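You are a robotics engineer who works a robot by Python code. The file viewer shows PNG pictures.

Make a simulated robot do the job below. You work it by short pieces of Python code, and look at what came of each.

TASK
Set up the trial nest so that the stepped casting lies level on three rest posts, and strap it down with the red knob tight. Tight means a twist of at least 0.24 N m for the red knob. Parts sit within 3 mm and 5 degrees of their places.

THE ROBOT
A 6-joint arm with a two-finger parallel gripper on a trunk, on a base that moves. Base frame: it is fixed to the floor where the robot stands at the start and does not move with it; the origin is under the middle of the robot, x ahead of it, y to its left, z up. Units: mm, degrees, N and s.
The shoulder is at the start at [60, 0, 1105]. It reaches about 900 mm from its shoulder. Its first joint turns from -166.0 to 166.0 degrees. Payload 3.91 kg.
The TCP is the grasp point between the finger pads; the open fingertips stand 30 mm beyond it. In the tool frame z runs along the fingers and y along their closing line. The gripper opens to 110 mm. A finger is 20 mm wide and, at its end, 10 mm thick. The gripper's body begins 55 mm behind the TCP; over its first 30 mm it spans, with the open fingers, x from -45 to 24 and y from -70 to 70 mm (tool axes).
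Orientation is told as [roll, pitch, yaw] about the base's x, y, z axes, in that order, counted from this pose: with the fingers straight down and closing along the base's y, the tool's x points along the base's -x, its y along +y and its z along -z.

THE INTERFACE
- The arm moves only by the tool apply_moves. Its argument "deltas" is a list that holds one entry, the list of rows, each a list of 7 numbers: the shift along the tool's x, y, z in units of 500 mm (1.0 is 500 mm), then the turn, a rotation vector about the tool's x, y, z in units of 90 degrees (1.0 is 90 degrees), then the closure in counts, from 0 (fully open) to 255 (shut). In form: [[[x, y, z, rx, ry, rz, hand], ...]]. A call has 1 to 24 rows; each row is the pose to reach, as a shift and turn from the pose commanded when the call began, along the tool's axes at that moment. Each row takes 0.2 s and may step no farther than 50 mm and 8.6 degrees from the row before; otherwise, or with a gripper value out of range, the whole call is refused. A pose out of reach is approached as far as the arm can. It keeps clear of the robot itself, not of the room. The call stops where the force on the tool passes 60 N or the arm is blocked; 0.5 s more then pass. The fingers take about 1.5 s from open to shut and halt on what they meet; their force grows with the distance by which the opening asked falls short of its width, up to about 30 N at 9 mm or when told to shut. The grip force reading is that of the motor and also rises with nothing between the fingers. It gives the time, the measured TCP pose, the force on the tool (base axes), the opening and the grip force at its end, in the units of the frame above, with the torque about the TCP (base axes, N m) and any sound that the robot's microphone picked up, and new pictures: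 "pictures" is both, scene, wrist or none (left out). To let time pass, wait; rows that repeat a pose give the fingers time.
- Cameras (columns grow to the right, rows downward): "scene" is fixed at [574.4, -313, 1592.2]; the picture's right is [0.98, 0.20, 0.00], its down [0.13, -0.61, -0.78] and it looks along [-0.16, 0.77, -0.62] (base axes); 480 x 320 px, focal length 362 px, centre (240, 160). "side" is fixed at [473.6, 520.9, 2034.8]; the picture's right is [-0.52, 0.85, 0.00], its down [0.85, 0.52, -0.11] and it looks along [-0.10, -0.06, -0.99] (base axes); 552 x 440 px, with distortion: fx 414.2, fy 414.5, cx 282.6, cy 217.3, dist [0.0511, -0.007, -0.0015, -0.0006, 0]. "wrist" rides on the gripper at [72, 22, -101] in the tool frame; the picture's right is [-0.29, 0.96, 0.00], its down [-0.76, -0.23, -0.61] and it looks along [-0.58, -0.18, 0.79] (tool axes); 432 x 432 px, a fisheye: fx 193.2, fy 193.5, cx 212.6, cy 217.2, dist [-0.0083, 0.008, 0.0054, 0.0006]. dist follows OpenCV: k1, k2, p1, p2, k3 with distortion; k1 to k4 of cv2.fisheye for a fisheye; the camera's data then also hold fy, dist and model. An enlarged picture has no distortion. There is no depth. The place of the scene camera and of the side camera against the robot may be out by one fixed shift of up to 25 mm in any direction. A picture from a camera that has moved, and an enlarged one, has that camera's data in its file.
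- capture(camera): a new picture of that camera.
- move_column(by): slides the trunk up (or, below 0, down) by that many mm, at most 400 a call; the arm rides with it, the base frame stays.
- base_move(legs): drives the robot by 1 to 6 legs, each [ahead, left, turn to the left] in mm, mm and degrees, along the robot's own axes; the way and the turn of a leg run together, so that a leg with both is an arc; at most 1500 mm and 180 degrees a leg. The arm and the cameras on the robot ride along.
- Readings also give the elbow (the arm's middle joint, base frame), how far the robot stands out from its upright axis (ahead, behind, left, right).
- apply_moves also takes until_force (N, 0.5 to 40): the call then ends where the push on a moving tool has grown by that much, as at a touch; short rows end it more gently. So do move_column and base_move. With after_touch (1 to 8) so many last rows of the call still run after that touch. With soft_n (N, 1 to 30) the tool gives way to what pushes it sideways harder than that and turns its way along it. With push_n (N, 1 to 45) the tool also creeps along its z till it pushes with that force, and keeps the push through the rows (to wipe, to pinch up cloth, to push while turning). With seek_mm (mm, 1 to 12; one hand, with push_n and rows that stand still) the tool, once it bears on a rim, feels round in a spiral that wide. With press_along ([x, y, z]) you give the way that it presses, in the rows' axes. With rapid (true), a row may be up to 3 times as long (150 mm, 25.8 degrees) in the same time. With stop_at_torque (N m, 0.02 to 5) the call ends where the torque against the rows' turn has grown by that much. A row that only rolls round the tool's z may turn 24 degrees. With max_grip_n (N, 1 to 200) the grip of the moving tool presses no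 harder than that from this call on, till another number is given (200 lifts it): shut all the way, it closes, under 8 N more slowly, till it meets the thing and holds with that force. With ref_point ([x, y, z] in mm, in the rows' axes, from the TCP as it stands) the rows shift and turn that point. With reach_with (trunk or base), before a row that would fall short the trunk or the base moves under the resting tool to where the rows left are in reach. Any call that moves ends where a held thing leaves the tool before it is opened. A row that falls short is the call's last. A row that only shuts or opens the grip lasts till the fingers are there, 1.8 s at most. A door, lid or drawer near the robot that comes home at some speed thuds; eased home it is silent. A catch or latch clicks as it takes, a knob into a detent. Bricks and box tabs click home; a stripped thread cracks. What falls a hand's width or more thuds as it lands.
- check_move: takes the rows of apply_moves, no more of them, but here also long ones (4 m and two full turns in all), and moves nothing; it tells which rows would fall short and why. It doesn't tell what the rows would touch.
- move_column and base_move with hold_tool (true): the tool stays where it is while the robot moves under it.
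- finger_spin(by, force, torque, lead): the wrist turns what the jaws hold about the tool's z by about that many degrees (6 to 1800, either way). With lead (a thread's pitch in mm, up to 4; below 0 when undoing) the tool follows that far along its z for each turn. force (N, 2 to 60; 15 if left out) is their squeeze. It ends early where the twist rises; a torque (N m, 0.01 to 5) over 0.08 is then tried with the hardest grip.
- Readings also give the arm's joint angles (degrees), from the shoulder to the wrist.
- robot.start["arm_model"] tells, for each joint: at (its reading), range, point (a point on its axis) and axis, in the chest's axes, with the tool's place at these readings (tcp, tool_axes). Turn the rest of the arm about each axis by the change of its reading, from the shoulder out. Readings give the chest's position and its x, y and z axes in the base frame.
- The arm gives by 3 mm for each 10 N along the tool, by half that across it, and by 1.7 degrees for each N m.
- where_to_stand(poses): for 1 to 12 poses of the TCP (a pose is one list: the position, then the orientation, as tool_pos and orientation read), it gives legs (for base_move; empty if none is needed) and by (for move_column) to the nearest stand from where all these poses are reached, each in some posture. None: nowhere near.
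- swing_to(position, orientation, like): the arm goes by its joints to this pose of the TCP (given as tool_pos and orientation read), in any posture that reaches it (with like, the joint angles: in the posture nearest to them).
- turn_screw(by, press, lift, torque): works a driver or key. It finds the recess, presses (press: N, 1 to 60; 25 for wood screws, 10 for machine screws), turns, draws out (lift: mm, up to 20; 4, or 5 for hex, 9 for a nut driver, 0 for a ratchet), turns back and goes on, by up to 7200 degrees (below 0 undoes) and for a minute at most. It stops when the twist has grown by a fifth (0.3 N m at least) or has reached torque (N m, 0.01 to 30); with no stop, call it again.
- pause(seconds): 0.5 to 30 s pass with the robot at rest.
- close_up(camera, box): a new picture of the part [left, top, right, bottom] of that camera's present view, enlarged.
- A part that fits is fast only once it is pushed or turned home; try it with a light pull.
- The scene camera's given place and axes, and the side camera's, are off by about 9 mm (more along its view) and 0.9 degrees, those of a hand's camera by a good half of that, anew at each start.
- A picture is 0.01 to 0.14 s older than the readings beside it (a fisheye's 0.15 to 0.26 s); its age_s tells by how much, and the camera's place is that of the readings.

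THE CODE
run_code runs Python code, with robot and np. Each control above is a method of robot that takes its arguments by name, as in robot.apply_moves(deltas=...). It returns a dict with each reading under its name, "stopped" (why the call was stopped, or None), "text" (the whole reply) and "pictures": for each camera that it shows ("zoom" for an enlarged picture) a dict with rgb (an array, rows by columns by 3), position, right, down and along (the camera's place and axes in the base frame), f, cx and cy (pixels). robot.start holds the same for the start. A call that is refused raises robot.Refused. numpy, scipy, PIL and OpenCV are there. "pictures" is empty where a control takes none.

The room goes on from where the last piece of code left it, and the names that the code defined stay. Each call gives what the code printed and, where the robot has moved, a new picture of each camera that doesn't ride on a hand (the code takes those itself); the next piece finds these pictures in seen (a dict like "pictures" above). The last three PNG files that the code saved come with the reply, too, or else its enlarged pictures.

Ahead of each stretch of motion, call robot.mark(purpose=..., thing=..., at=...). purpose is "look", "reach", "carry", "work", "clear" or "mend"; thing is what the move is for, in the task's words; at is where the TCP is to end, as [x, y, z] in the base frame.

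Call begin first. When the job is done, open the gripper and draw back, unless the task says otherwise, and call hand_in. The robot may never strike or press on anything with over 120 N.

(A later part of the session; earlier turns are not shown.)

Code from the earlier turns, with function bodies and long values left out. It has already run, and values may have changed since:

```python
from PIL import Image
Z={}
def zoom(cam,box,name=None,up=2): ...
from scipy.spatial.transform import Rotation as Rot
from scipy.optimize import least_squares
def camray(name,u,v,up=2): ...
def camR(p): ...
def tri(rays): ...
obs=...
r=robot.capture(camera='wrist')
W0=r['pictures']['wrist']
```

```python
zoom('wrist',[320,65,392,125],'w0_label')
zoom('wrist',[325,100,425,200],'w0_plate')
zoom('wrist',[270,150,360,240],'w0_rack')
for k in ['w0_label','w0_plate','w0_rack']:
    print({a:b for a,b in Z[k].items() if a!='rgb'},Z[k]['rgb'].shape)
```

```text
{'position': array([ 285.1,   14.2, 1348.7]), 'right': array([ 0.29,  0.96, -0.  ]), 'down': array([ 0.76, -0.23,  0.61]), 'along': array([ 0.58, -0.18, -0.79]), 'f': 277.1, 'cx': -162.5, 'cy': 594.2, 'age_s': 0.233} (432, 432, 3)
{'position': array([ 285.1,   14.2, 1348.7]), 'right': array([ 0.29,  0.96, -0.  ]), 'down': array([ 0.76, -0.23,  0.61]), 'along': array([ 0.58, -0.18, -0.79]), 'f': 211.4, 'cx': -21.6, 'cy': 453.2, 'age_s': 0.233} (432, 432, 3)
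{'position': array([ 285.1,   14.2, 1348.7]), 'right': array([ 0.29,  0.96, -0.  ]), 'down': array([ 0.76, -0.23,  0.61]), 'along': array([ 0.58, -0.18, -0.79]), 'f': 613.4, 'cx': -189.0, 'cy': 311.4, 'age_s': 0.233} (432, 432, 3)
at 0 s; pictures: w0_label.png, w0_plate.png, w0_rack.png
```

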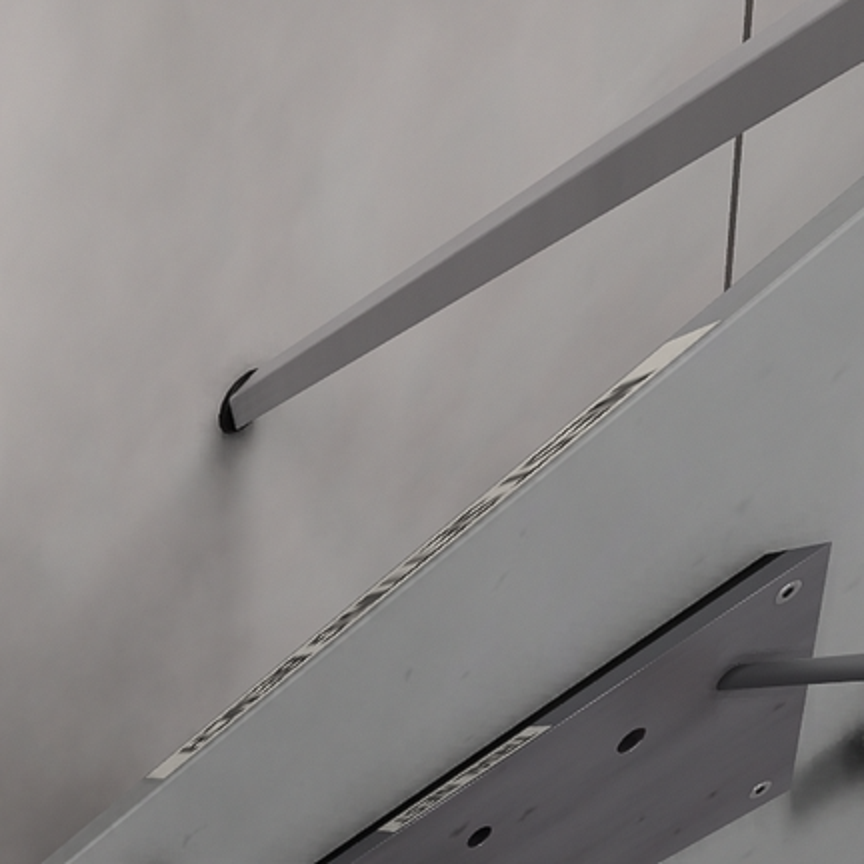

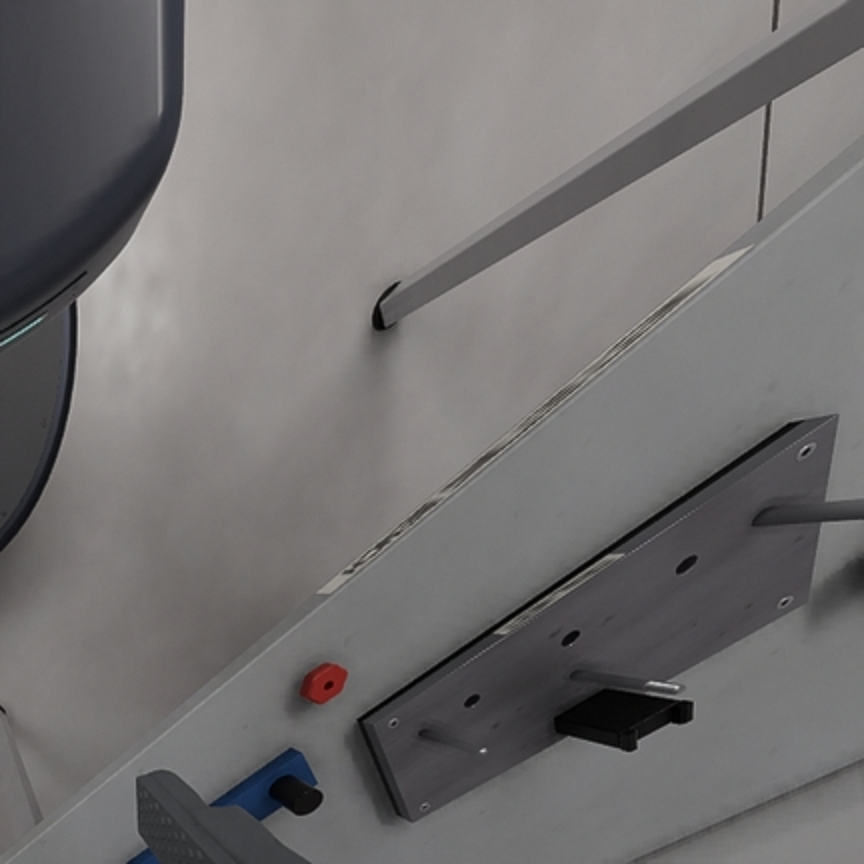

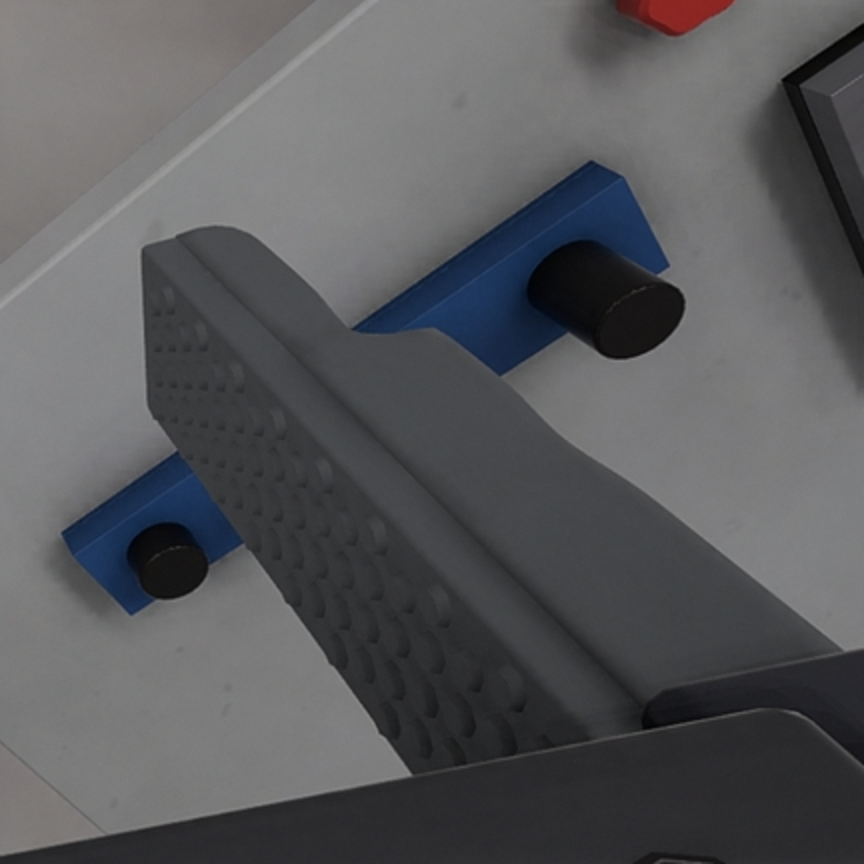

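```python
def ori2R(o):
    return Rot.from_euler('xyz',o,degrees=True).as_matrix()@np.diag([-1.,1,-1])
add={'scrA':('w0_plate',393,722),'scrB':('w0_plate',424,807),'scrC':('w0_plate',806,451),'scrD':('w0_plate',785,602),
'h1':('w0_plate',472,701),'h2':('w0_plate',571,638),'h3':('w0_plate',686,564),'knob':('w0_plate',328,685),
'pA':('w0_rack',640,322),'pD':('w0_rack',170,572),'r1':('w0_rack',72,555),'r2':('w0_rack',133,615),'r3':('w0_rack',624,177)}
for k,v in add.items(): obs[k].append(v)
levels=[['scrA','scrB','scrC','scrD','h1','h2','h3','pl1','pl2','pl4'],['cB','cS']+['c%d'%i for i in range(1,9)],['strap','st1','st2','st3','st4'],['r1','r2','r3']]
def grp(n): return n.split('_')[0]
def campose(n,C):
    g=grp(n);p=Z[n];R=camR(p);o=np.array(p['position'],float)
    if g in('s','t'):
        d=C[g];return o+d[:3]+C['shift'][:3],Rot.from_rotvec(np.radians(d[3:])).as_matrix()@R
    d=C['w'];o=o+R@d[:3];R=R@Rot.from_rotvec(np.radians(d[3:])).as_matrix()
    if g in C:
        e=C[g];o=o+e[:3];R=Rot.from_rotvec(np.radians(e[3:])).as_matrix()@R
    return o,R
def proj(n,X,C,up=2):
    o,R=campose(n,C);q=(np.asarray(X)-o)@R;p=Z[n]
    return np.stack([(q[...,0]/q[...,2]*p['f']+p['cx'])*up,(q[...,1]/q[...,2]*p['f']+p['cy'])*up],-1)
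def ray(n,u,v,C=None):
    o,R=campose(n,C or CAL);d=R@camray(n,u,v);return o,d/np.linalg.norm(d)
def onz(n,u,v,z,C=None):
    o,d=ray(n,u,v,C);return o+d*(z-o[2])/d[2]
def BA(extra=None,verbose=True):
    keys=list(obs);gs=sorted({grp(n) for o in obs.values() for n,_,_ in o if grp(n) not in('s','t')})
    cn=['s','t','shift','w']+gs
    sig={'s':[6,6,6,.6,.6,.6],'t':[6,6,6,.6,.6,.6],'shift':[12,12,12,1,1,1],'w':[3,3,3,.35,.35,.35]}
    for g in gs: sig[g]=[.5,.5,.5,.1,.1,.1]
    C0={c:CAL.get(c,np.zeros(6)) for c in cn}
    X0=[PT[k] if k in PT else tri([ray(n,u,v,C0) for n,u,v in obs[k]])[0] for k in keys]
    def unpack(x):
        return {c:x[6*i:6*i+6] for i,c in enumerate(cn)},dict(zip(keys,x[6*len(cn):].reshape(-1,3)))
    byn={}
    for k in keys:
        for n,u,v in obs[k]: byn.setdefault(n,[]).append((k,u,v))
    def f(x):
        C,P=unpack(x);r=[C[c]/np.array(sig[c]) for c in cn]
        for n,l in byn.items():
            r.append((proj(n,np.array([P[k] for k,_,_ in l]),C)-np.array([[u,v] for _,u,v in l])).ravel()/1.2)
        for L in levels:
            z=np.array([P[k][2] for k in L]);r.append((z-z.mean())/.15)
        if extra: r.append(np.array(extra(C,P)))
        return np.concatenate(r)
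    s=least_squares(f,np.concatenate([C0[c] for c in cn]+X0),loss='soft_l1',f_scale=2.5,x_scale='jac')
    C,P=unpack(s.x);CAL.update(C);PT.update(P)
    if verbose:
        print('cost',s.cost)
        for c in cn:print(c,C[c])
        for k in keys:print(k,P[k],[(n,np.round(proj(n,P[k],C)-[u,v],1).tolist()) for n,u,v in obs[k] if np.abs(proj(n,P[k],C)-[u,v]).max()>1.8])
    return s
CAL={};PT={}
s=BA()
def hgt(n,u,v,X):
    o,d=ray(n,u,v);t=np.dot(X[:2]-o[:2],d[:2])/np.dot(d[:2],d[:2]);q=o+t*d
    return X[2]-q[2],np.linalg.norm(q[:2]-X[:2])
print('big end',hgt('s_cast2',446,504,PT['c1']),hgt('s_cast2',629,451,PT['c2']))
print('mid',hgt('s_cast1',450,562,PT['c5']),hgt('s_cast1',297,421,PT['c7']))
print('small end',hgt('s_cast1',109,165,PT['c3']))
print('strap',hgt('s_strap',186,337,PT['st1']),hgt('s_strap',618,351,PT['st4']))
print('plate',hgt('s_plate2',220,575,PT['pl1']),hgt('s_plate2',832,437,PT['pl2']))
print('rack',hgt('s_post2',679,574,PT['r2']),hgt('s_post1',471,301,PT['r3']))
for k in 'ABCD':print(k,PT['p'+k][2]-PT['r1'][2])
```

```text
cost 25.156143281749237
s [ 3.5  -3.37  8.16  0.15 -0.38 -0.2 ]
t [-2.14  1.23 -6.76  0.11 -0.39 -0.21]
shift [ 5.24 -8.61  4.06  0.   -0.   -0.  ]
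w [ 0.4  -0.52 -0.08 -0.06  0.1   0.01]
w0 [-0.01  0.01 -0.01  0.01 -0.01  0.  ]
scrA [525.7  413.12 887.64] []
scrB [641.66 476.92 887.65] []
scrC [394.95 650.18 887.65] []
scrD [510.83 714.08 887.65] []
h1 [524.58 482.14 887.59] []
h2 [488.66 546.92 887.61] []
h3 [452.85 611.89 887.62] []
pinS [544.67 445.06 953.69] []
pinB [432.21 648.48 954.23] []
stud [525.27 566.84 963.84] []
knob [467.35 341.8  886.4 ] []
strap [229.84 921.88 875.57] []
st1 [177.91 900.74 875.57] []
st2 [173.73 926.33 875.55] []
st3 [282.22 943.19 875.55] []
st4 [286.31 917.77 875.57] []
cB [502.99 800.56 899.41] []
cS [354.02 979.15 899.39] []
c1 [499.81 773.54 899.35] []
c2 [530.3  798.6  899.34] []
c3 [327.2  980.36 899.32] []
c4 [ 357.72 1006.17  899.38] []
c5 [437.12 848.42 899.38] []
c6 [467.34 874.03 899.4 ] []
c7 [389.62 905.58 899.35] []
c8 [419.86 931.   899.37] []
r1 [649.42 121.19 882.82] []
r2 [692.88 145.27 882.87] [('w0_rack', [-2.1, 0.2])]
r3 [533.71 331.32 882.83] []
pA [569.73 316.99 926.86] []
pB [598.64 264.54 896.65] []
pC [627.58 211.84 914.74] []
pD [656.76 159.2  902.28] [('w0_rack', [3.7, 0.4])]
pl1 [521.81 393.94 887.58] []
pl2 [661.87 471.23 887.53] []
pl4 [516.87 734.02 887.56] []
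big end (np.float64(23.40529006822794), np.float64(0.3558854895746902)) (np.float64(23.78604563882459), np.float64(0.46703259772934114))
mid (np.float64(34.99696017691872), np.float64(0.18740447487846307)) (np.float64(35.35450835661254), np.float64(0.5495559633358126))
small end (np.float64(10.907980198541281), np.float64(0.07692316119731524))
strap (np.float64(11.14240866604814), np.float64(0.20964815472685466)) (np.float64(11.425313472810558), np.float64(0.45427913931767394))
plate (np.float64(23.31647316414103), np.float64(0.4202844586198722)) (np.float64(23.28898343200433), np.float64(0.007109316791800287))
rack (np.float64(19.12940714405238), np.float64(0.1869562125520575)) (np.float64(18.499073559238354), np.float64(0.0664377068941359))
A 44.036667066063046
B 13.828626035362504
C 31.910563566869655
D 19.455317377038
at 0 s; pictures: none, as the robot has not moved
```

```python
TH=np.degrees(np.arctan2(*(PT['scrC']+PT['scrD']-PT['scrA']-PT['scrB'])[[1,0]]))-90;print('plate normal',TH)
N=np.array([np.cos(np.radians(TH)),np.sin(np.radians(TH)),0]);T=np.array([-N[1],N[0],0]);UP=np.array([0,0,1.])
nt=lambda X:np.array([np.dot(X,N),np.dot(X,T),X[2]])
for k in ['h1','h2','h3','pinS','pinB','stud','pA','pB','pC','pD','knob','strap','cB','cS']:print(k,nt(PT[k]))
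print('edge',nt(onz('t_knob',0,72,864)),nt(onz('t_knob',1100,120,864)))
# heel block
for nm,a,b in [('slot near-left',(762,698),(622,322)),]:
    pass
B=onz('s_plate1',611,516,887.6);print('heel foot',nt(B),'top',hgt('s_plate1',625,349,B),hgt('s_plate1',627,322,B))
for uv in[(731,698),(762,698),(888,704),(918,706),(728,801),(915,809)]:print(nt(onz('t_plate1',*uv,946)))
poses=[[657,159,918,0,0,29],[570,317,925,0,0,119],[453,612,930,0,0,119],[440,876,905,0,0,130],[480,563,950,0,0,-61],[230,922,897,0,0,9],[525,567,990,0,0,29],[467,342,900,0,0,29],[440,876,1060,0,0,130]]
print(robot.where_to_stand(poses=poses))
```

```text
plate normal 28.881969778438176
h1 [692.21 168.8  887.59]
h2 [692.05 242.87 887.61]
h3 [692.07 317.05 887.62]
pinS [691.89 126.62 953.69]
pinB [691.68 359.06 954.23]
stud [733.72 242.63 963.84]
pA [651.97   2.38 926.86]
pB [651.95 -57.51 896.65]
pC [ 651.84 -117.64  914.74]
pD [ 651.96 -177.82  902.28]
knob [574.31  73.55 886.4 ]
strap [646.53 696.2  875.57]
cB [827.1  458.03 899.41]
cS [782.92 686.37 899.39]
edge [512.89 -24.83 864.  ] [513.2  152.11 864.  ]
heel foot [772.26 225.56 887.6 ] top (np.float64(-54.46671916714513), np.float64(1.5918033759918884)) (np.float64(-62.96238150291174), np.float64(1.9058157914514637))
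[770.59 222.72 946.  ]
[770.3  229.38 946.  ]
[770.42 256.47 946.  ]
[770.56 262.92 946.  ]
[792.32 223.   946.  ]
[792.3  263.12 946.  ]
{'stopped': None, 'text': 'legs: [[75.0, 375.0, 0.0]]\nby: 0.0', 'legs': [[75.0, 375.0, 0.0]], 'by': 0.0, 'pictures': {}}
at 0 s; pictures: scene, side
```

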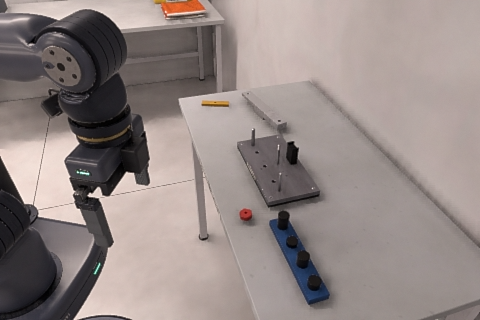

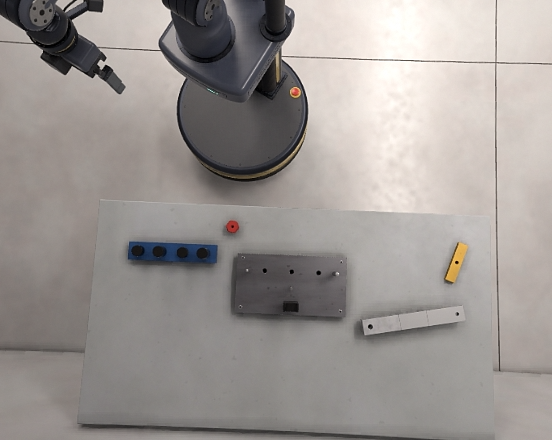

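```python
goal=195*N+285*T;th=np.radians(TH)
V=np.array([[np.sin(th)/th,-(1-np.cos(th))/th],[(1-np.cos(th))/th,np.sin(th)/th]])
leg=np.linalg.solve(V,goal[:2]);print(goal,leg)
robot.mark(purpose='reach',thing='rest posts',at=(goal+358*N-8*T+[0,0,1249]).round().tolist())
S=robot.base_move(legs=[[float(leg[0]),float(leg[1]),float(TH)]]);print(S['text'])
r=robot.capture(camera='wrist');W1=r['pictures']['wrist']
Image.fromarray(W1['rgb']).resize((864,864),Image.BICUBIC).save('w1.png')
```

```text
[ 33.09 343.74   0.  ] [119.02 328.09]
time: 2.5
tool_pos: [345.8, 519.0, 1249.7]
orientation: [-0.2, -0.1, 29.5]
force: [0.7, -0.2, 0.2]
moment: [0.01, 0.01, 0.03]
opening: 109.8
gripper_force: 0.0
joint angles: [1.5, -1.4, 0.0, 88.7, 0.0, 92.7, -1.5]
elbow: [48.1, 360.8, 1466.7]
trunk travel left (down, up): [-545.0, 45.0]
robot x, y, heading: [31.9, 344.7, 29.6]
stands out: [403.0, 296.0, 296.0, 296.0]
chest position: [31.1, 350.5, 1105.4]
chest axes: [[0.8707, 0.4919, -0.0001], [-0.4919, 0.8707, -0.0005], [-0.0001, 0.0005, 1.0]]
at 3 s; pictures: scene, side, w1.png
```

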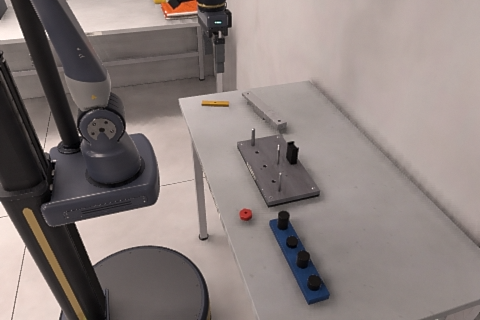

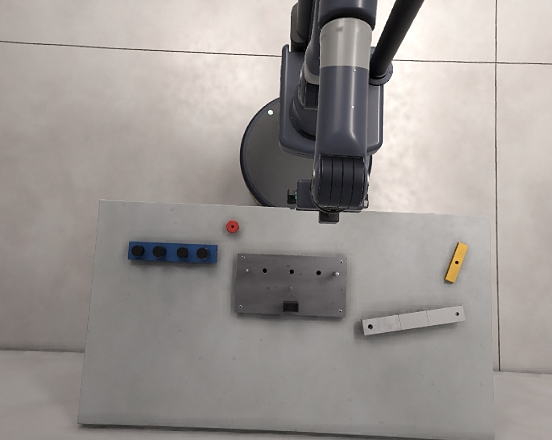

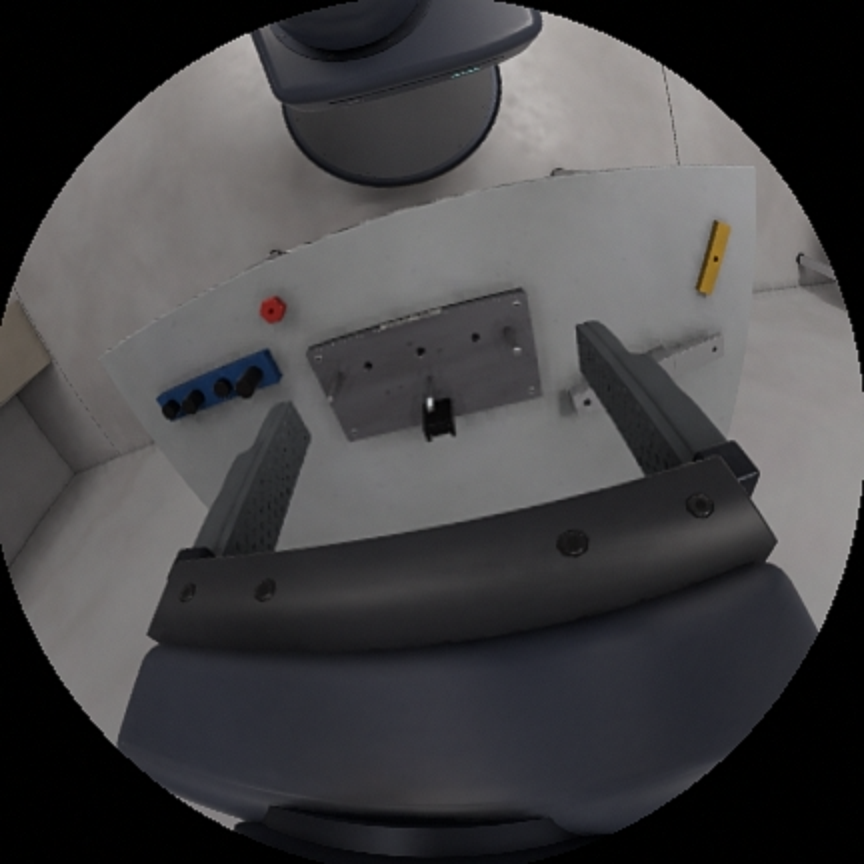

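```python
from PIL import ImageDraw
POSE={'w0':robot.start,'w1':S}
def fullproj(cam,X):
    p=robot.capture(camera=cam)['pictures'][cam]
    Z['_tmp']=p;g={'scene':'s','side':'t','wrist':'wx'}[cam];Z[g+'_full']=p
    o,R=campose(g+'_full',CAL);q=(np.atleast_2d(X)-o)@R
    if cam=='wrist':
        r=np.hypot(q[:,0],q[:,1]);t=np.arctan2(r,q[:,2]);k=p['dist'];td=t*(1+k[0]*t**2+k[1]*t**4+k[2]*t**6+k[3]*t**8)
        return np.stack([p['cx']+p['f']*td*q[:,0]/r,p['cy']+p['fy']*td*q[:,1]/r],1)
    return np.stack([p['cx']+p['f']*q[:,0]/q[:,2],p['cy']+p['f']*q[:,1]/q[:,2]],1)
def look(cam,X,half,name,pr=True):
    u,v=fullproj(cam,X)[0];W,H={'scene':(480,320),'side':(552,440),'wrist':(432,432)}[cam]
    hw=half;hh=half*H/W
    u=min(max(u,hw),W-hw);v=min(max(v,hh),H-hh)
    p=zoom(cam,[int(round(u-hw)),int(round(v-hh)),int(round(u+hw)),int(round(v+hh))],name)
    if pr:
        out={}
        for k,P in PT.items():
            o,R=campose(name,CAL)
            if ((P-o)@R)[2]<=0: continue
            uv=proj(name,P,CAL)
            if 0<uv[0]<2*W and 0<uv[1]<2*H: out[k]=np.round(uv).astype(int).tolist()
        print(name,out)
    return p
look('wrist',(PT['h2']+PT['stud'])/2,62,'w1_plate')
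look('wrist',(PT['pB']+PT['knob'])/2-15*T,42,'w1_rack')
zoom('wrist',[325,105,395,190],'w1_strap');print(proj('w1_strap',PT['strap'],CAL),proj('w1_strap',PT['cS'],CAL))
```

```text
w1_plate {'scrA': [89, 382], 'scrB': [210, 622], 'scrC': [735, 201], 'scrD': [774, 487], 'h1': [253, 412], 'h2': [419, 367], 'h3': [594, 320], 'pinS': [132, 518], 'pinB': [729, 365], 'stud': [447, 549], 'pl1': [43, 364], 'pl2': [194, 651], 'pl4': [810, 507]}
w1_rack {'scrA': [852, 511], 'knob': [650, 315], 'r1': [104, 634], 'r2': [194, 731], 'r3': [631, 480], 'pA': [551, 615], 'pB': [447, 613], 'pC': [290, 674], 'pD': [181, 693], 'pl1': [800, 491]}
[317.59 411.61] [251.25 707.36]
at 3 s; pictures: w1_plate.png, w1_rack.png, w1_strap.png
```

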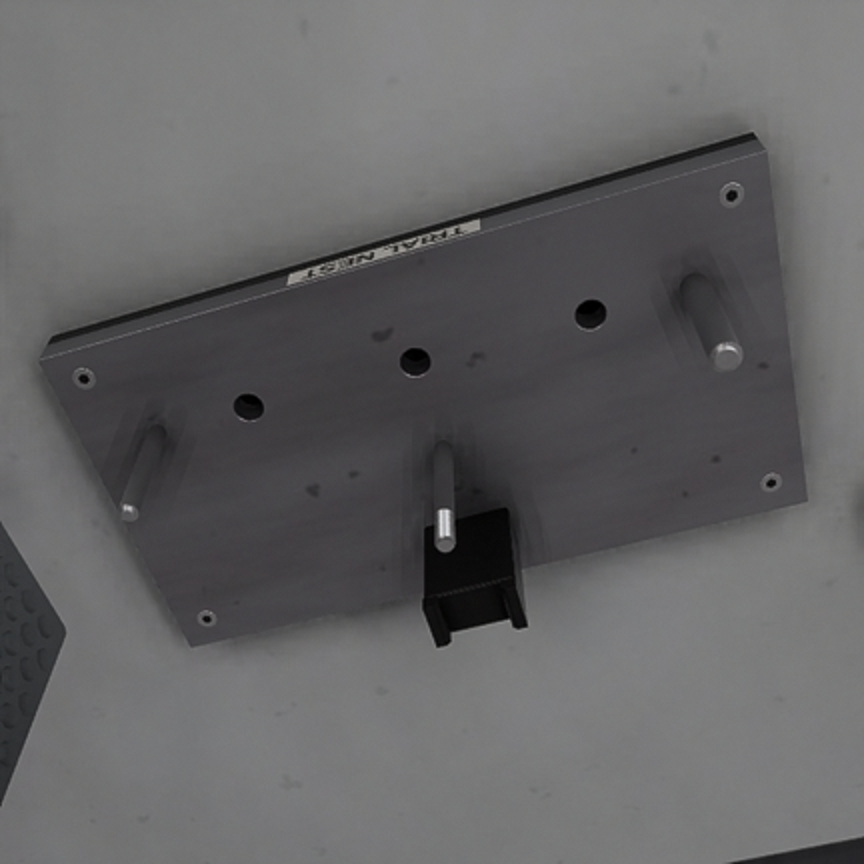

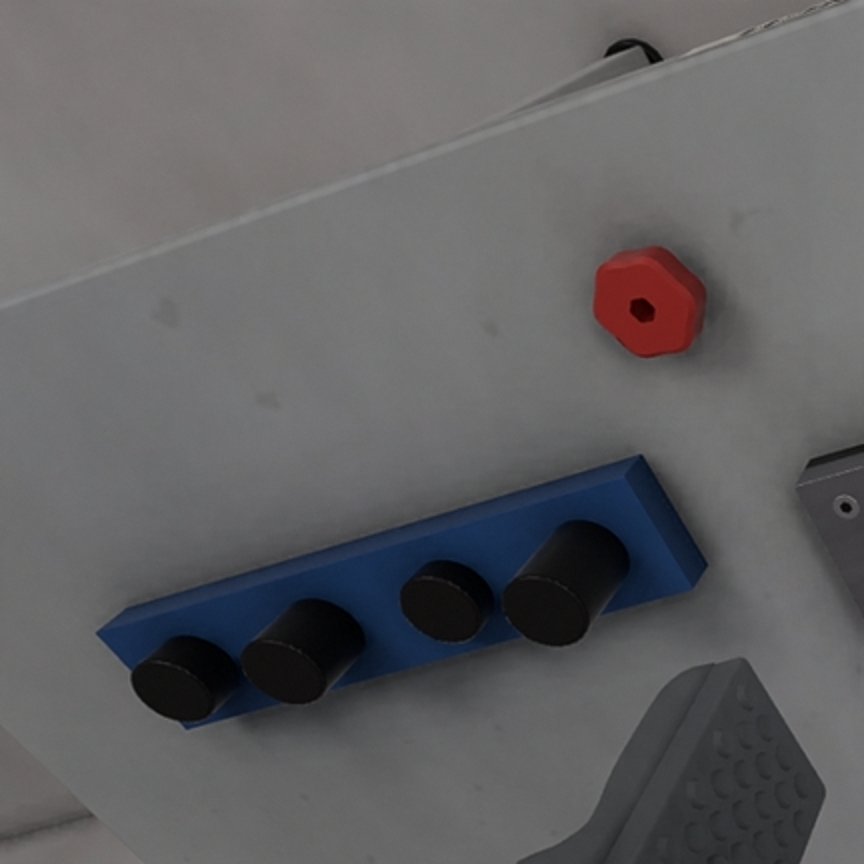

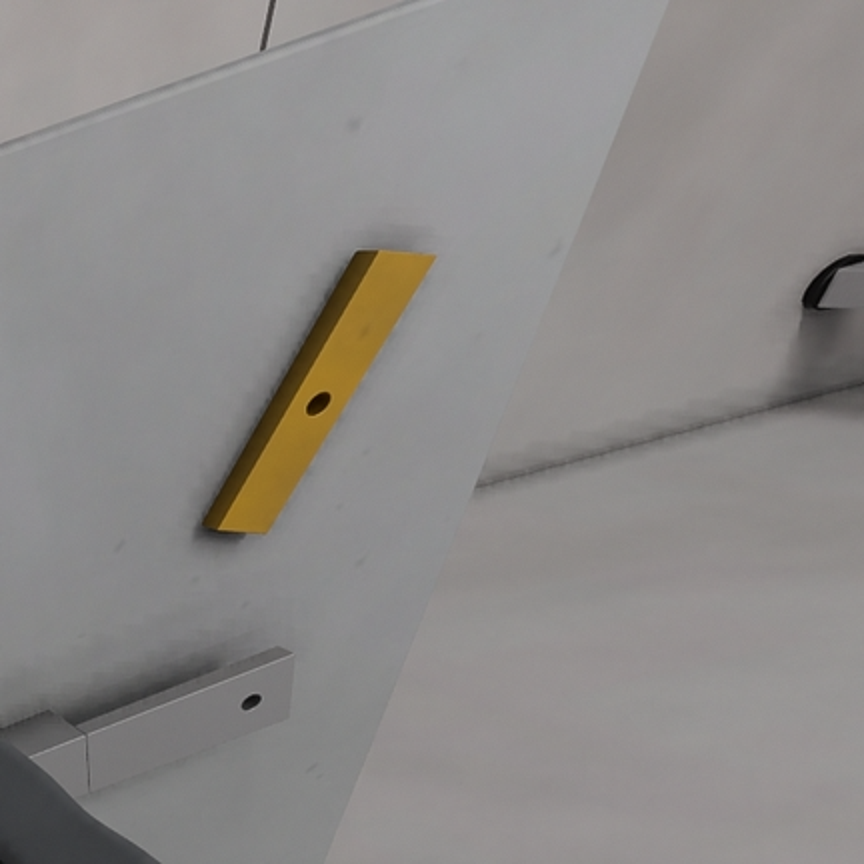

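```python
def addobs(name,d):
    for k,(u,v) in d.items():
        obs.setdefault(k,[]);obs[k]=[o for o in obs[k] if o[0]!=name]+[(name,u,v)]
addobs('w1_plate',{'scrA':(84,378.5),'scrB':(207,618.5),'scrC':(731.5,195),'scrD':(771,482.5),'h1':(249,407.5),'h2':(415,362),'h3':(590.5,314.5),'pinS':(129,514),'pinB':(726,358),'stud':(445,544),'pl1':(39,360),'pl2':(191,647),'pl4':(807,501)})
addobs('w1_rack',{'scrA':(846,507),'knob':(642.5,310),'r1':(96,633),'r2':(186,729),'r3':(625,476),'pA':(545,611),'pB':(440,608),'pC':(284,672),'pD':(173,691),'pl1':(796,486)})
addobs('w1_strap',{'strap':(318.5,403.5),'st1':(378,250),'st2':(438,255),'st3':(266,534),'st4':(218,529),'cS':(251.5,702),'c3':(294,653),'c4':(290,718),'c7':(86,735),'c8':(90,792)})
s=BA()
# ---- motion helpers
from scipy.interpolate import CubicSpline, PchipInterpolator
def Ryaw(y): return ori2R([0,0,y])
def cnt(mm): return float(np.clip(round(255*(1-mm/110)),0,255))
def rows_from(poses,p0,R0):
    out=[]
    for p,R,h in poses:
        out.append([float(x) for x in list(R0.T@(p-p0)/500)+list(Rot.from_matrix(R0.T@R).as_rotvec(degrees=True)/90)]+[float(h)])
    return out
def path(wps,yaw1,hand,n=None,vmax=42,wmax=7.8,yaw_span=(0.05,0.9),hand_from=0,hand0=None,rad=40,p0=None,R0=None):
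    """smooth path from the present pose through rounded waypoints"""
    p0=np.array(S['tool_pos']) if p0 is None else p0
    R0=ori2R(S['orientation']) if R0 is None else R0
    P=[p0]+[np.array(w,float) for w in wps];pts=[P[0]]
    for i in range(1,len(P)-1):
        a,b,c=P[i-1],P[i],P[i+1]
        ra=min(rad,np.linalg.norm(a-b)*(0.5 if i>1 else .8));rc=min(rad,np.linalg.norm(c-b)*(0.5 if i<len(P)-2 else .8))
        A=b+(a-b)/np.linalg.norm(a-b)*ra;Cc=b+(c-b)/np.linalg.norm(c-b)*rc
        pts+= [(1-t)**2*A+2*t*(1-t)*b+t*t*Cc for t in np.linspace(0,1,12)]
    pts.append(P[-1]);pts=np.array(pts);L=np.r_[0,np.cumsum(np.linalg.norm(np.diff(pts,axis=0),axis=1))]
    e0=Rot.from_matrix(R0@np.diag([-1.,1,-1])).as_euler('xyz',degrees=True)
    def prof(t,a=.25):
        t=np.clip(t,0,1);v=1/(1-a)
        return np.where(t<a,v*t*t/(2*a),np.where(t>1-a,1-v*(1-t)**2/(2*a),v*(t-a/2)))
    for m in ([n] if n else range(2,60)):
        t=np.arange(1,m+1)/m;s=prof(t)*L[-1];w=prof((t-yaw_span[0])/(yaw_span[1]-yaw_span[0]),.15)
        if np.diff(np.r_[0,s]).max()<=vmax and np.diff(np.r_[0,w]).max()*abs(yaw1-e0[2])<=wmax:break
    poses=[]
    for i in range(m):
        p=np.array([np.interp(s[i],L,pts[:,j]) for j in range(3)])
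        e=e0+(np.array([0,0,yaw1])-e0)*w[i]
        poses.append((p,ori2R(e),hand if (t[i]>hand_from or hand0 is None) else hand0))
    return rows_from(poses,p0,R0),poses
def short(r):
    print({k:r.get(k) for k in['stopped','time','tool_pos','orientation','force','moment','opening','gripper_force','joint angles']})
    ex=[l for l in r['text'].split('\n') if l.split(':')[0] not in('time','tool_pos','orientation','force','moment','opening','gripper_force','joint angles','elbow','trunk travel left (down, up)','robot x, y, heading','stands out','chest position','chest axes')]
    if ex:print(ex)
def go(rows,**kw):
    global S
    S=robot.apply_moves(deltas=[rows],**kw);short(S);return S
tgt=PT['pD'].copy();tgt[2]+=85
rows,poses=path([tgt+[0,0,70],tgt],TH,cnt(48),rad=120)
print(len(rows),tgt);print(robot.check_move(deltas=[rows])['text'])
```

```text
cost 34.36568541064033
s [ 4.26 -2.67  8.62  0.16 -0.38 -0.01]
t [-2.75  0.64 -7.3   0.03 -0.33 -0.03]
shift [ 5.69 -8.28  3.66 -0.    0.   -0.  ]
w [-0.8  -0.34  0.03 -0.18  0.24 -0.03]
w0 [-0.07  0.    0.08  0.    0.    0.05]
w1 [ 0.06  0.01 -0.08  0.02 -0.01 -0.04]
scrA [524.71 411.71 889.97] []
scrB [640.04 475.74 889.95] []
scrC [393.58 647.65 889.95] []
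scrD [508.87 711.72 889.96] []
h1 [523.29 480.58 889.89] []
h2 [487.28 545.04 889.91] []
h3 [451.38 609.71 889.92] []
pinS [543.47 443.88 955.55] []
pinB [430.7  646.15 956.25] []
stud [523.71 565.21 965.69] []
knob [466.7  340.4  888.76] []
strap [228.07 918.   877.98] []
st1 [176.31 896.75 877.96] []
st2 [172.03 922.33 877.96] []
st3 [280.29 939.32 877.95] []
st4 [284.31 914.06 877.96] []
cB [500.76 797.89 901.75] []
cS [351.73 975.43 901.74] []
c1 [497.68 770.95 901.69] []
c2 [527.99 796.02 901.67] []
c3 [324.97 976.53 901.66] []
c4 [ 355.22 1002.46  901.73] []
c5 [434.95 845.39 901.72] []
c6 [464.99 871.01 901.74] []
c7 [387.47 902.18 901.69] []
c8 [417.48 927.65 901.72] []
r1 [648.93 120.97 885.38] []
r2 [692.13 145.04 885.44] [('w0_rack', [-2.4, 0.3])]
r3 [532.88 330.18 885.34] []
pA [568.83 316.04 929.01] []
pB [597.77 263.74 898.96] []
pC [626.89 211.4  916.93] []
pD [656.1  158.9  904.71] [('w0_rack', [3.6, 0.5])]
pl1 [520.78 392.78 889.84] []
pl2 [660.17 470.11 889.81] []
pl4 [514.79 731.57 889.85] []
18 [656.1  158.9  989.71]
every row is in reach
at 3 s; pictures: scene, side
```

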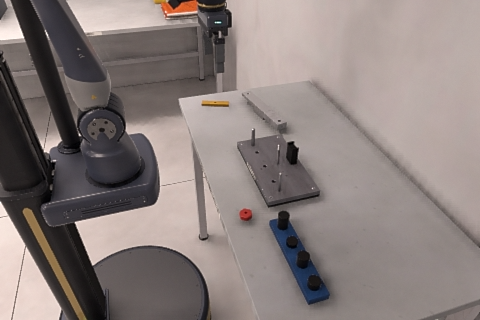

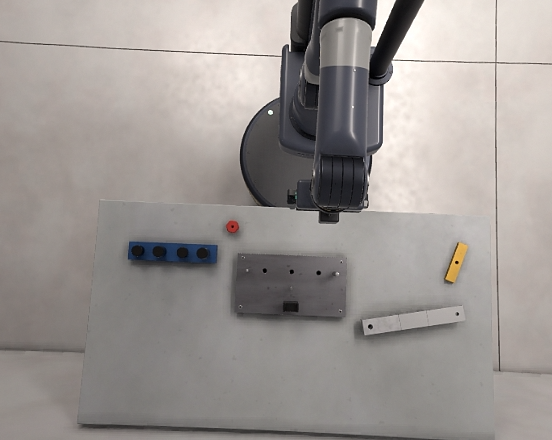

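```python
tgt=PT['pD'].copy();tgt[2]=975
rows,poses=path([tgt+[0,0,80],tgt],TH,cnt(46),rad=120)
robot.mark(purpose='reach',thing='short rest post (19.5 mm)',at=tgt.round().tolist())
go(rows);POSE['w2']=S
look('wrist',(PT['pD']+PT['pC'])/2,75,'w2_rack')
look('wrist',(PT['pA']+PT['scrA'])/2,50,'w2_b')
look('scene',PT['pD']+[0,0,50],60,'s_g2',pr=False)
```

```text
{'stopped': None, 'time': 7.4, 'tool_pos': [655.8, 158.9, 971.7], 'orientation': [0.1, 0.0, 29.1], 'force': [0.3, -0.4, 0.5], 'moment': [0.0, -0.01, -0.02], 'opening': 45.5, 'gripper_force': 0.0, 'joint angles': [50.5, 60.6, 0.0, 47.5, 0.1, 72.0, -50.1]}
["joints allow a turn about the tool's z of: [220.0, -120.0]"]
w2_rack {'r1': [69, 440], 'r2': [148, 630], 'pB': [830, 360], 'pC': [539, 483], 'pD': [232, 542]}
w2_b {'scrA': [742, 605], 'knob': [839, 228], 'r3': [511, 569], 'pA': [507, 702], 'pB': [234, 738], 'pC': [86, 800], 'pl1': [715, 575]}
at 7 s; pictures: scene, side, w2_rack.png, w2_b.png, s_g2.png
```

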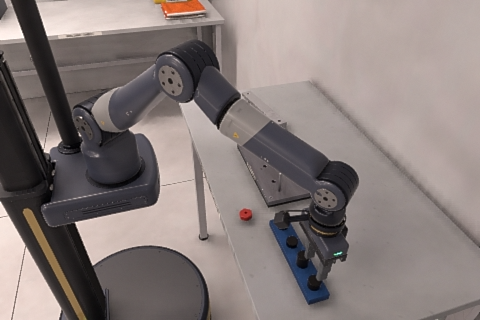

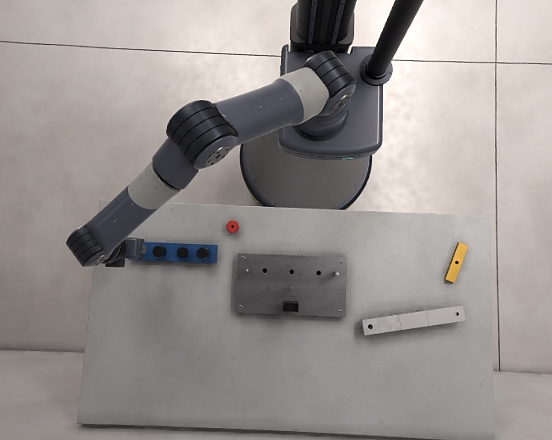

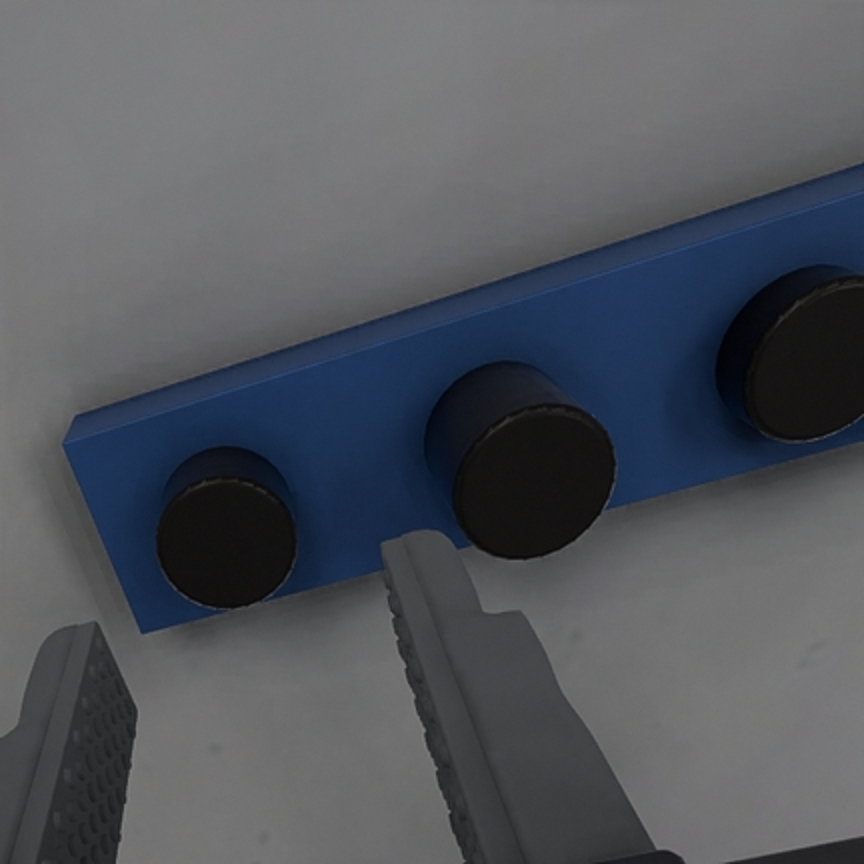

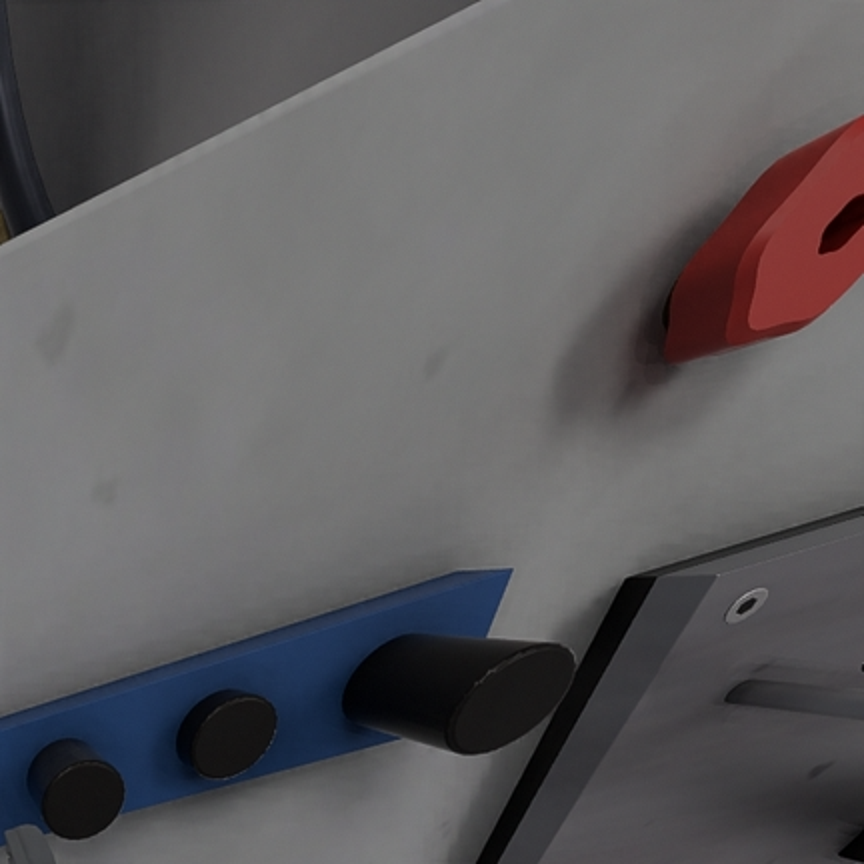

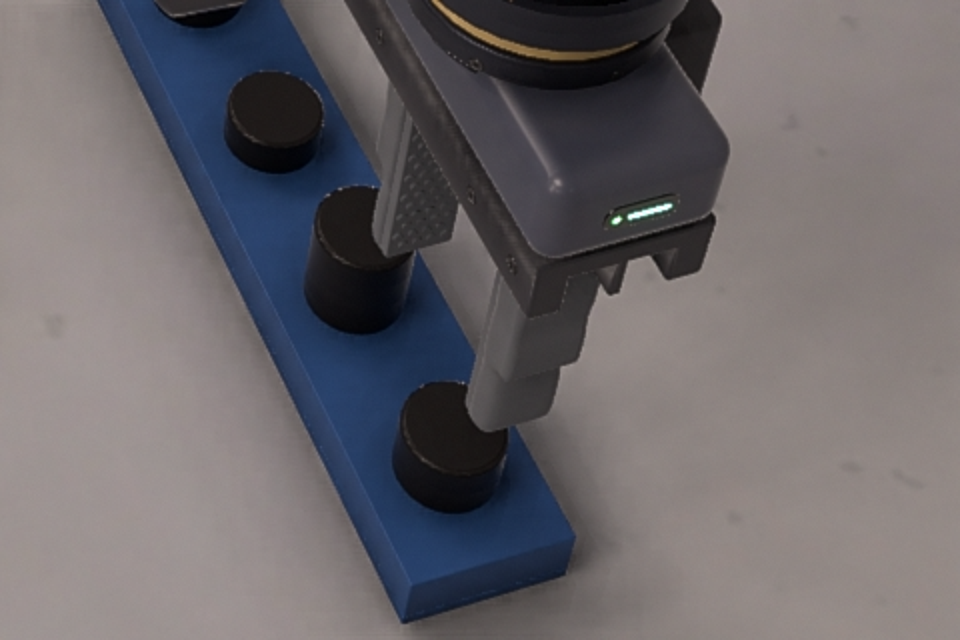

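```python
for g,n in[('w0','w0_rack'),('w1','w1_rack'),('w2','w2_rack')]:
    R=ori2R(POSE[g]['orientation']);p=Z[n]
    print(g,R.T@(p['position']-POSE[g]['tool_pos']),np.round(R.T@camR(p),4).T.ravel().tolist())
for i in range(3):
    r=robot.capture(camera='wrist');print(r['pictures']['wrist']['position'],r['text'])
addobs('w2_rack',{'r1':(63,444),'r2':(142,634),'pC':(535,481),'pD':(227,542.5)})
addobs('w2_b',{'scrA':(746,605),'r3':(514,569),'pA':(511,699),'pB':(233,738),'pC':(83,800),'pl1':(719,574)})
s=BA()
```

```text
w0 [ 73.2  21.8 -99.9] [-0.29, 0.957, 0.0006, -0.76, -0.2299, -0.6079, -0.5817, -0.1767, 0.794]
w1 [  71.49   21.24 -100.5 ] [-0.2905, 0.9569, -0.001, -0.7611, -0.2317, -0.6058, -0.5799, -0.1752, 0.7956]
w2 [  72.02   21.5  -101.96] [-0.2903, 0.9569, -0.0008, -0.7598, -0.231, -0.6077, -0.5817, -0.1758, 0.7942]
[ 582.5  142.5 1073.7] taken
[ 582.5  142.5 1073.7] taken
[ 582.5  142.5 1073.7] taken
cost 43.89678307102859
s [ 3.78 -3.02  8.94  0.16 -0.43 -0.15]
t [-2.56  0.73 -7.53 -0.   -0.44 -0.16]
shift [ 4.59 -9.33  3.83 -0.   -0.    0.  ]
w [-1.49 -0.02  0.34 -0.19  0.14  0.06]
w0 [-0.11 -0.02  0.29  0.03 -0.03  0.07]
w1 [ 0.21 -0.24  0.14  0.01 -0.07 -0.05]
w2 [-0.11  0.28 -0.46 -0.04  0.07 -0.01]
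scrA [525.67 410.06 890.76] []
scrB [641.06 473.77 890.75] []
scrC [395.16 646.07 890.72] []
scrD [510.5  709.87 890.74] []
h1 [524.37 478.87 890.67] []
h2 [488.53 543.36 890.69] []
h3 [452.81 608.05 890.69] []
pinS [544.36 442.18 956.28] []
pinB [432.14 644.57 956.89] []
stud [524.88 563.48 966.39] []
knob [467.48 338.9  889.47] []
strap [230.49 916.45 878.61] []
st1 [178.76 895.31 878.59] []
st2 [174.56 920.86 878.58] []
st3 [282.7  937.66 878.59] []
st4 [286.65 912.42 878.6 ] []
cB [502.59 795.99 902.49] []
cS [354.13 973.54 902.48] []
c1 [499.45 769.08 902.43] []
c2 [529.8  794.08 902.43] []
c3 [327.4  974.68 902.4 ] []
c4 [ 357.68 1000.53  902.47] []
c5 [436.94 843.55 902.47] []
c6 [467.02 869.09 902.49] []
c7 [389.64 900.34 902.44] []
c8 [419.69 925.74 902.46] []
r1 [649.24 119.17 886.45] [('w2_rack', [-0.1, -1.9])]
r2 [692.41 143.05 886.52] [('w0_rack', [-2.8, 0.7])]
r3 [533.64 328.56 886.39] [('s_post1', [0.3, -2.5])]
pA [569.31 314.3  929.94] []
pB [598.34 261.93 899.76] []
pC [627.14 209.46 917.59] []
pD [656.27 156.99 905.59] [('w0_rack', [3.1, 0.4])]
pl1 [521.68 391.14 890.62] []
pl2 [661.17 468.1  890.61] []
pl4 [516.46 729.69 890.64] []
at 7 s; pictures: none, as the robot has not moved
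```

```python
MOUNT=np.array([72.1,21.8,-100.8])
RM=np.array([[-0.29,0.957,0],[-0.76,-0.2304,-0.6078],[-0.5816,-0.1763,0.7942]]).T
U_,_,V_=np.linalg.svd(RM);RM=U_@V_
def est(pr=False):
    p=robot.capture(camera='wrist')['pictures']['wrist']
    Rc=camR(p)@RM.T;pc=p['position']-Rc@MOUNT
    Rs=ori2R(S['orientation']);ps=np.array(S['tool_pos'])
    if pr:print('cam-derived',pc,R2ori(Rc),'read',ps,S['orientation'])
    return (pc+ps)/2,Rot.from_matrix([Rc,Rs]).mean().as_matrix()
def R2ori(R): return Rot.from_matrix(R@np.diag([-1.,1,-1])).as_euler('xyz',degrees=True)
p0,R0=est(True)
tgt=PT['pD'].copy();tgt[2]=PT['r1'][2]+35.5
rows,poses=path([np.r_[tgt[:2],p0[2]-25],tgt],TH,cnt(46),vmax=16,p0=p0,R0=R0)
robot.mark(purpose='reach',thing='short rest post (19.5 mm)',at=tgt.round().tolist())
go(rows);est(True)
look('wrist',PT['pD'],55,'w3_a')
look('scene',PT['pD']+[0,0,10],40,'s_g3',pr=False)
```

```text
cam-derived [656.   158.72 972.86] [ 0.14 -0.01 29.09] read [655.8 158.9 971.7] [0.1, 0.0, 29.1]
{'stopped': None, 'time': 8.8, 'tool_pos': [656.1, 156.8, 923.2], 'orientation': [0.2, 0.0, 28.7], 'force': [0.1, -1.2, 0.2], 'moment': [0.02, 0.0, 0.02], 'opening': 45.5, 'gripper_force': 0.1, 'joint angles': [50.6, 64.7, 0.0, 48.5, 0.1, 67.0, -49.8]}
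["joints allow a turn about the tool's z of: [220.0, -120.0]"]
cam-derived [656.68 156.75 921.73] [ 0.21 -0.01 28.56] read [656.1 156.8 923.2] [0.2, 0.0, 28.7]
w3_a {'r1': [78, 231], 'r2': [252, 591], 'pD': [426, 451]}
at 9 s; pictures: scene, side, w3_a.png, s_g3.png
```

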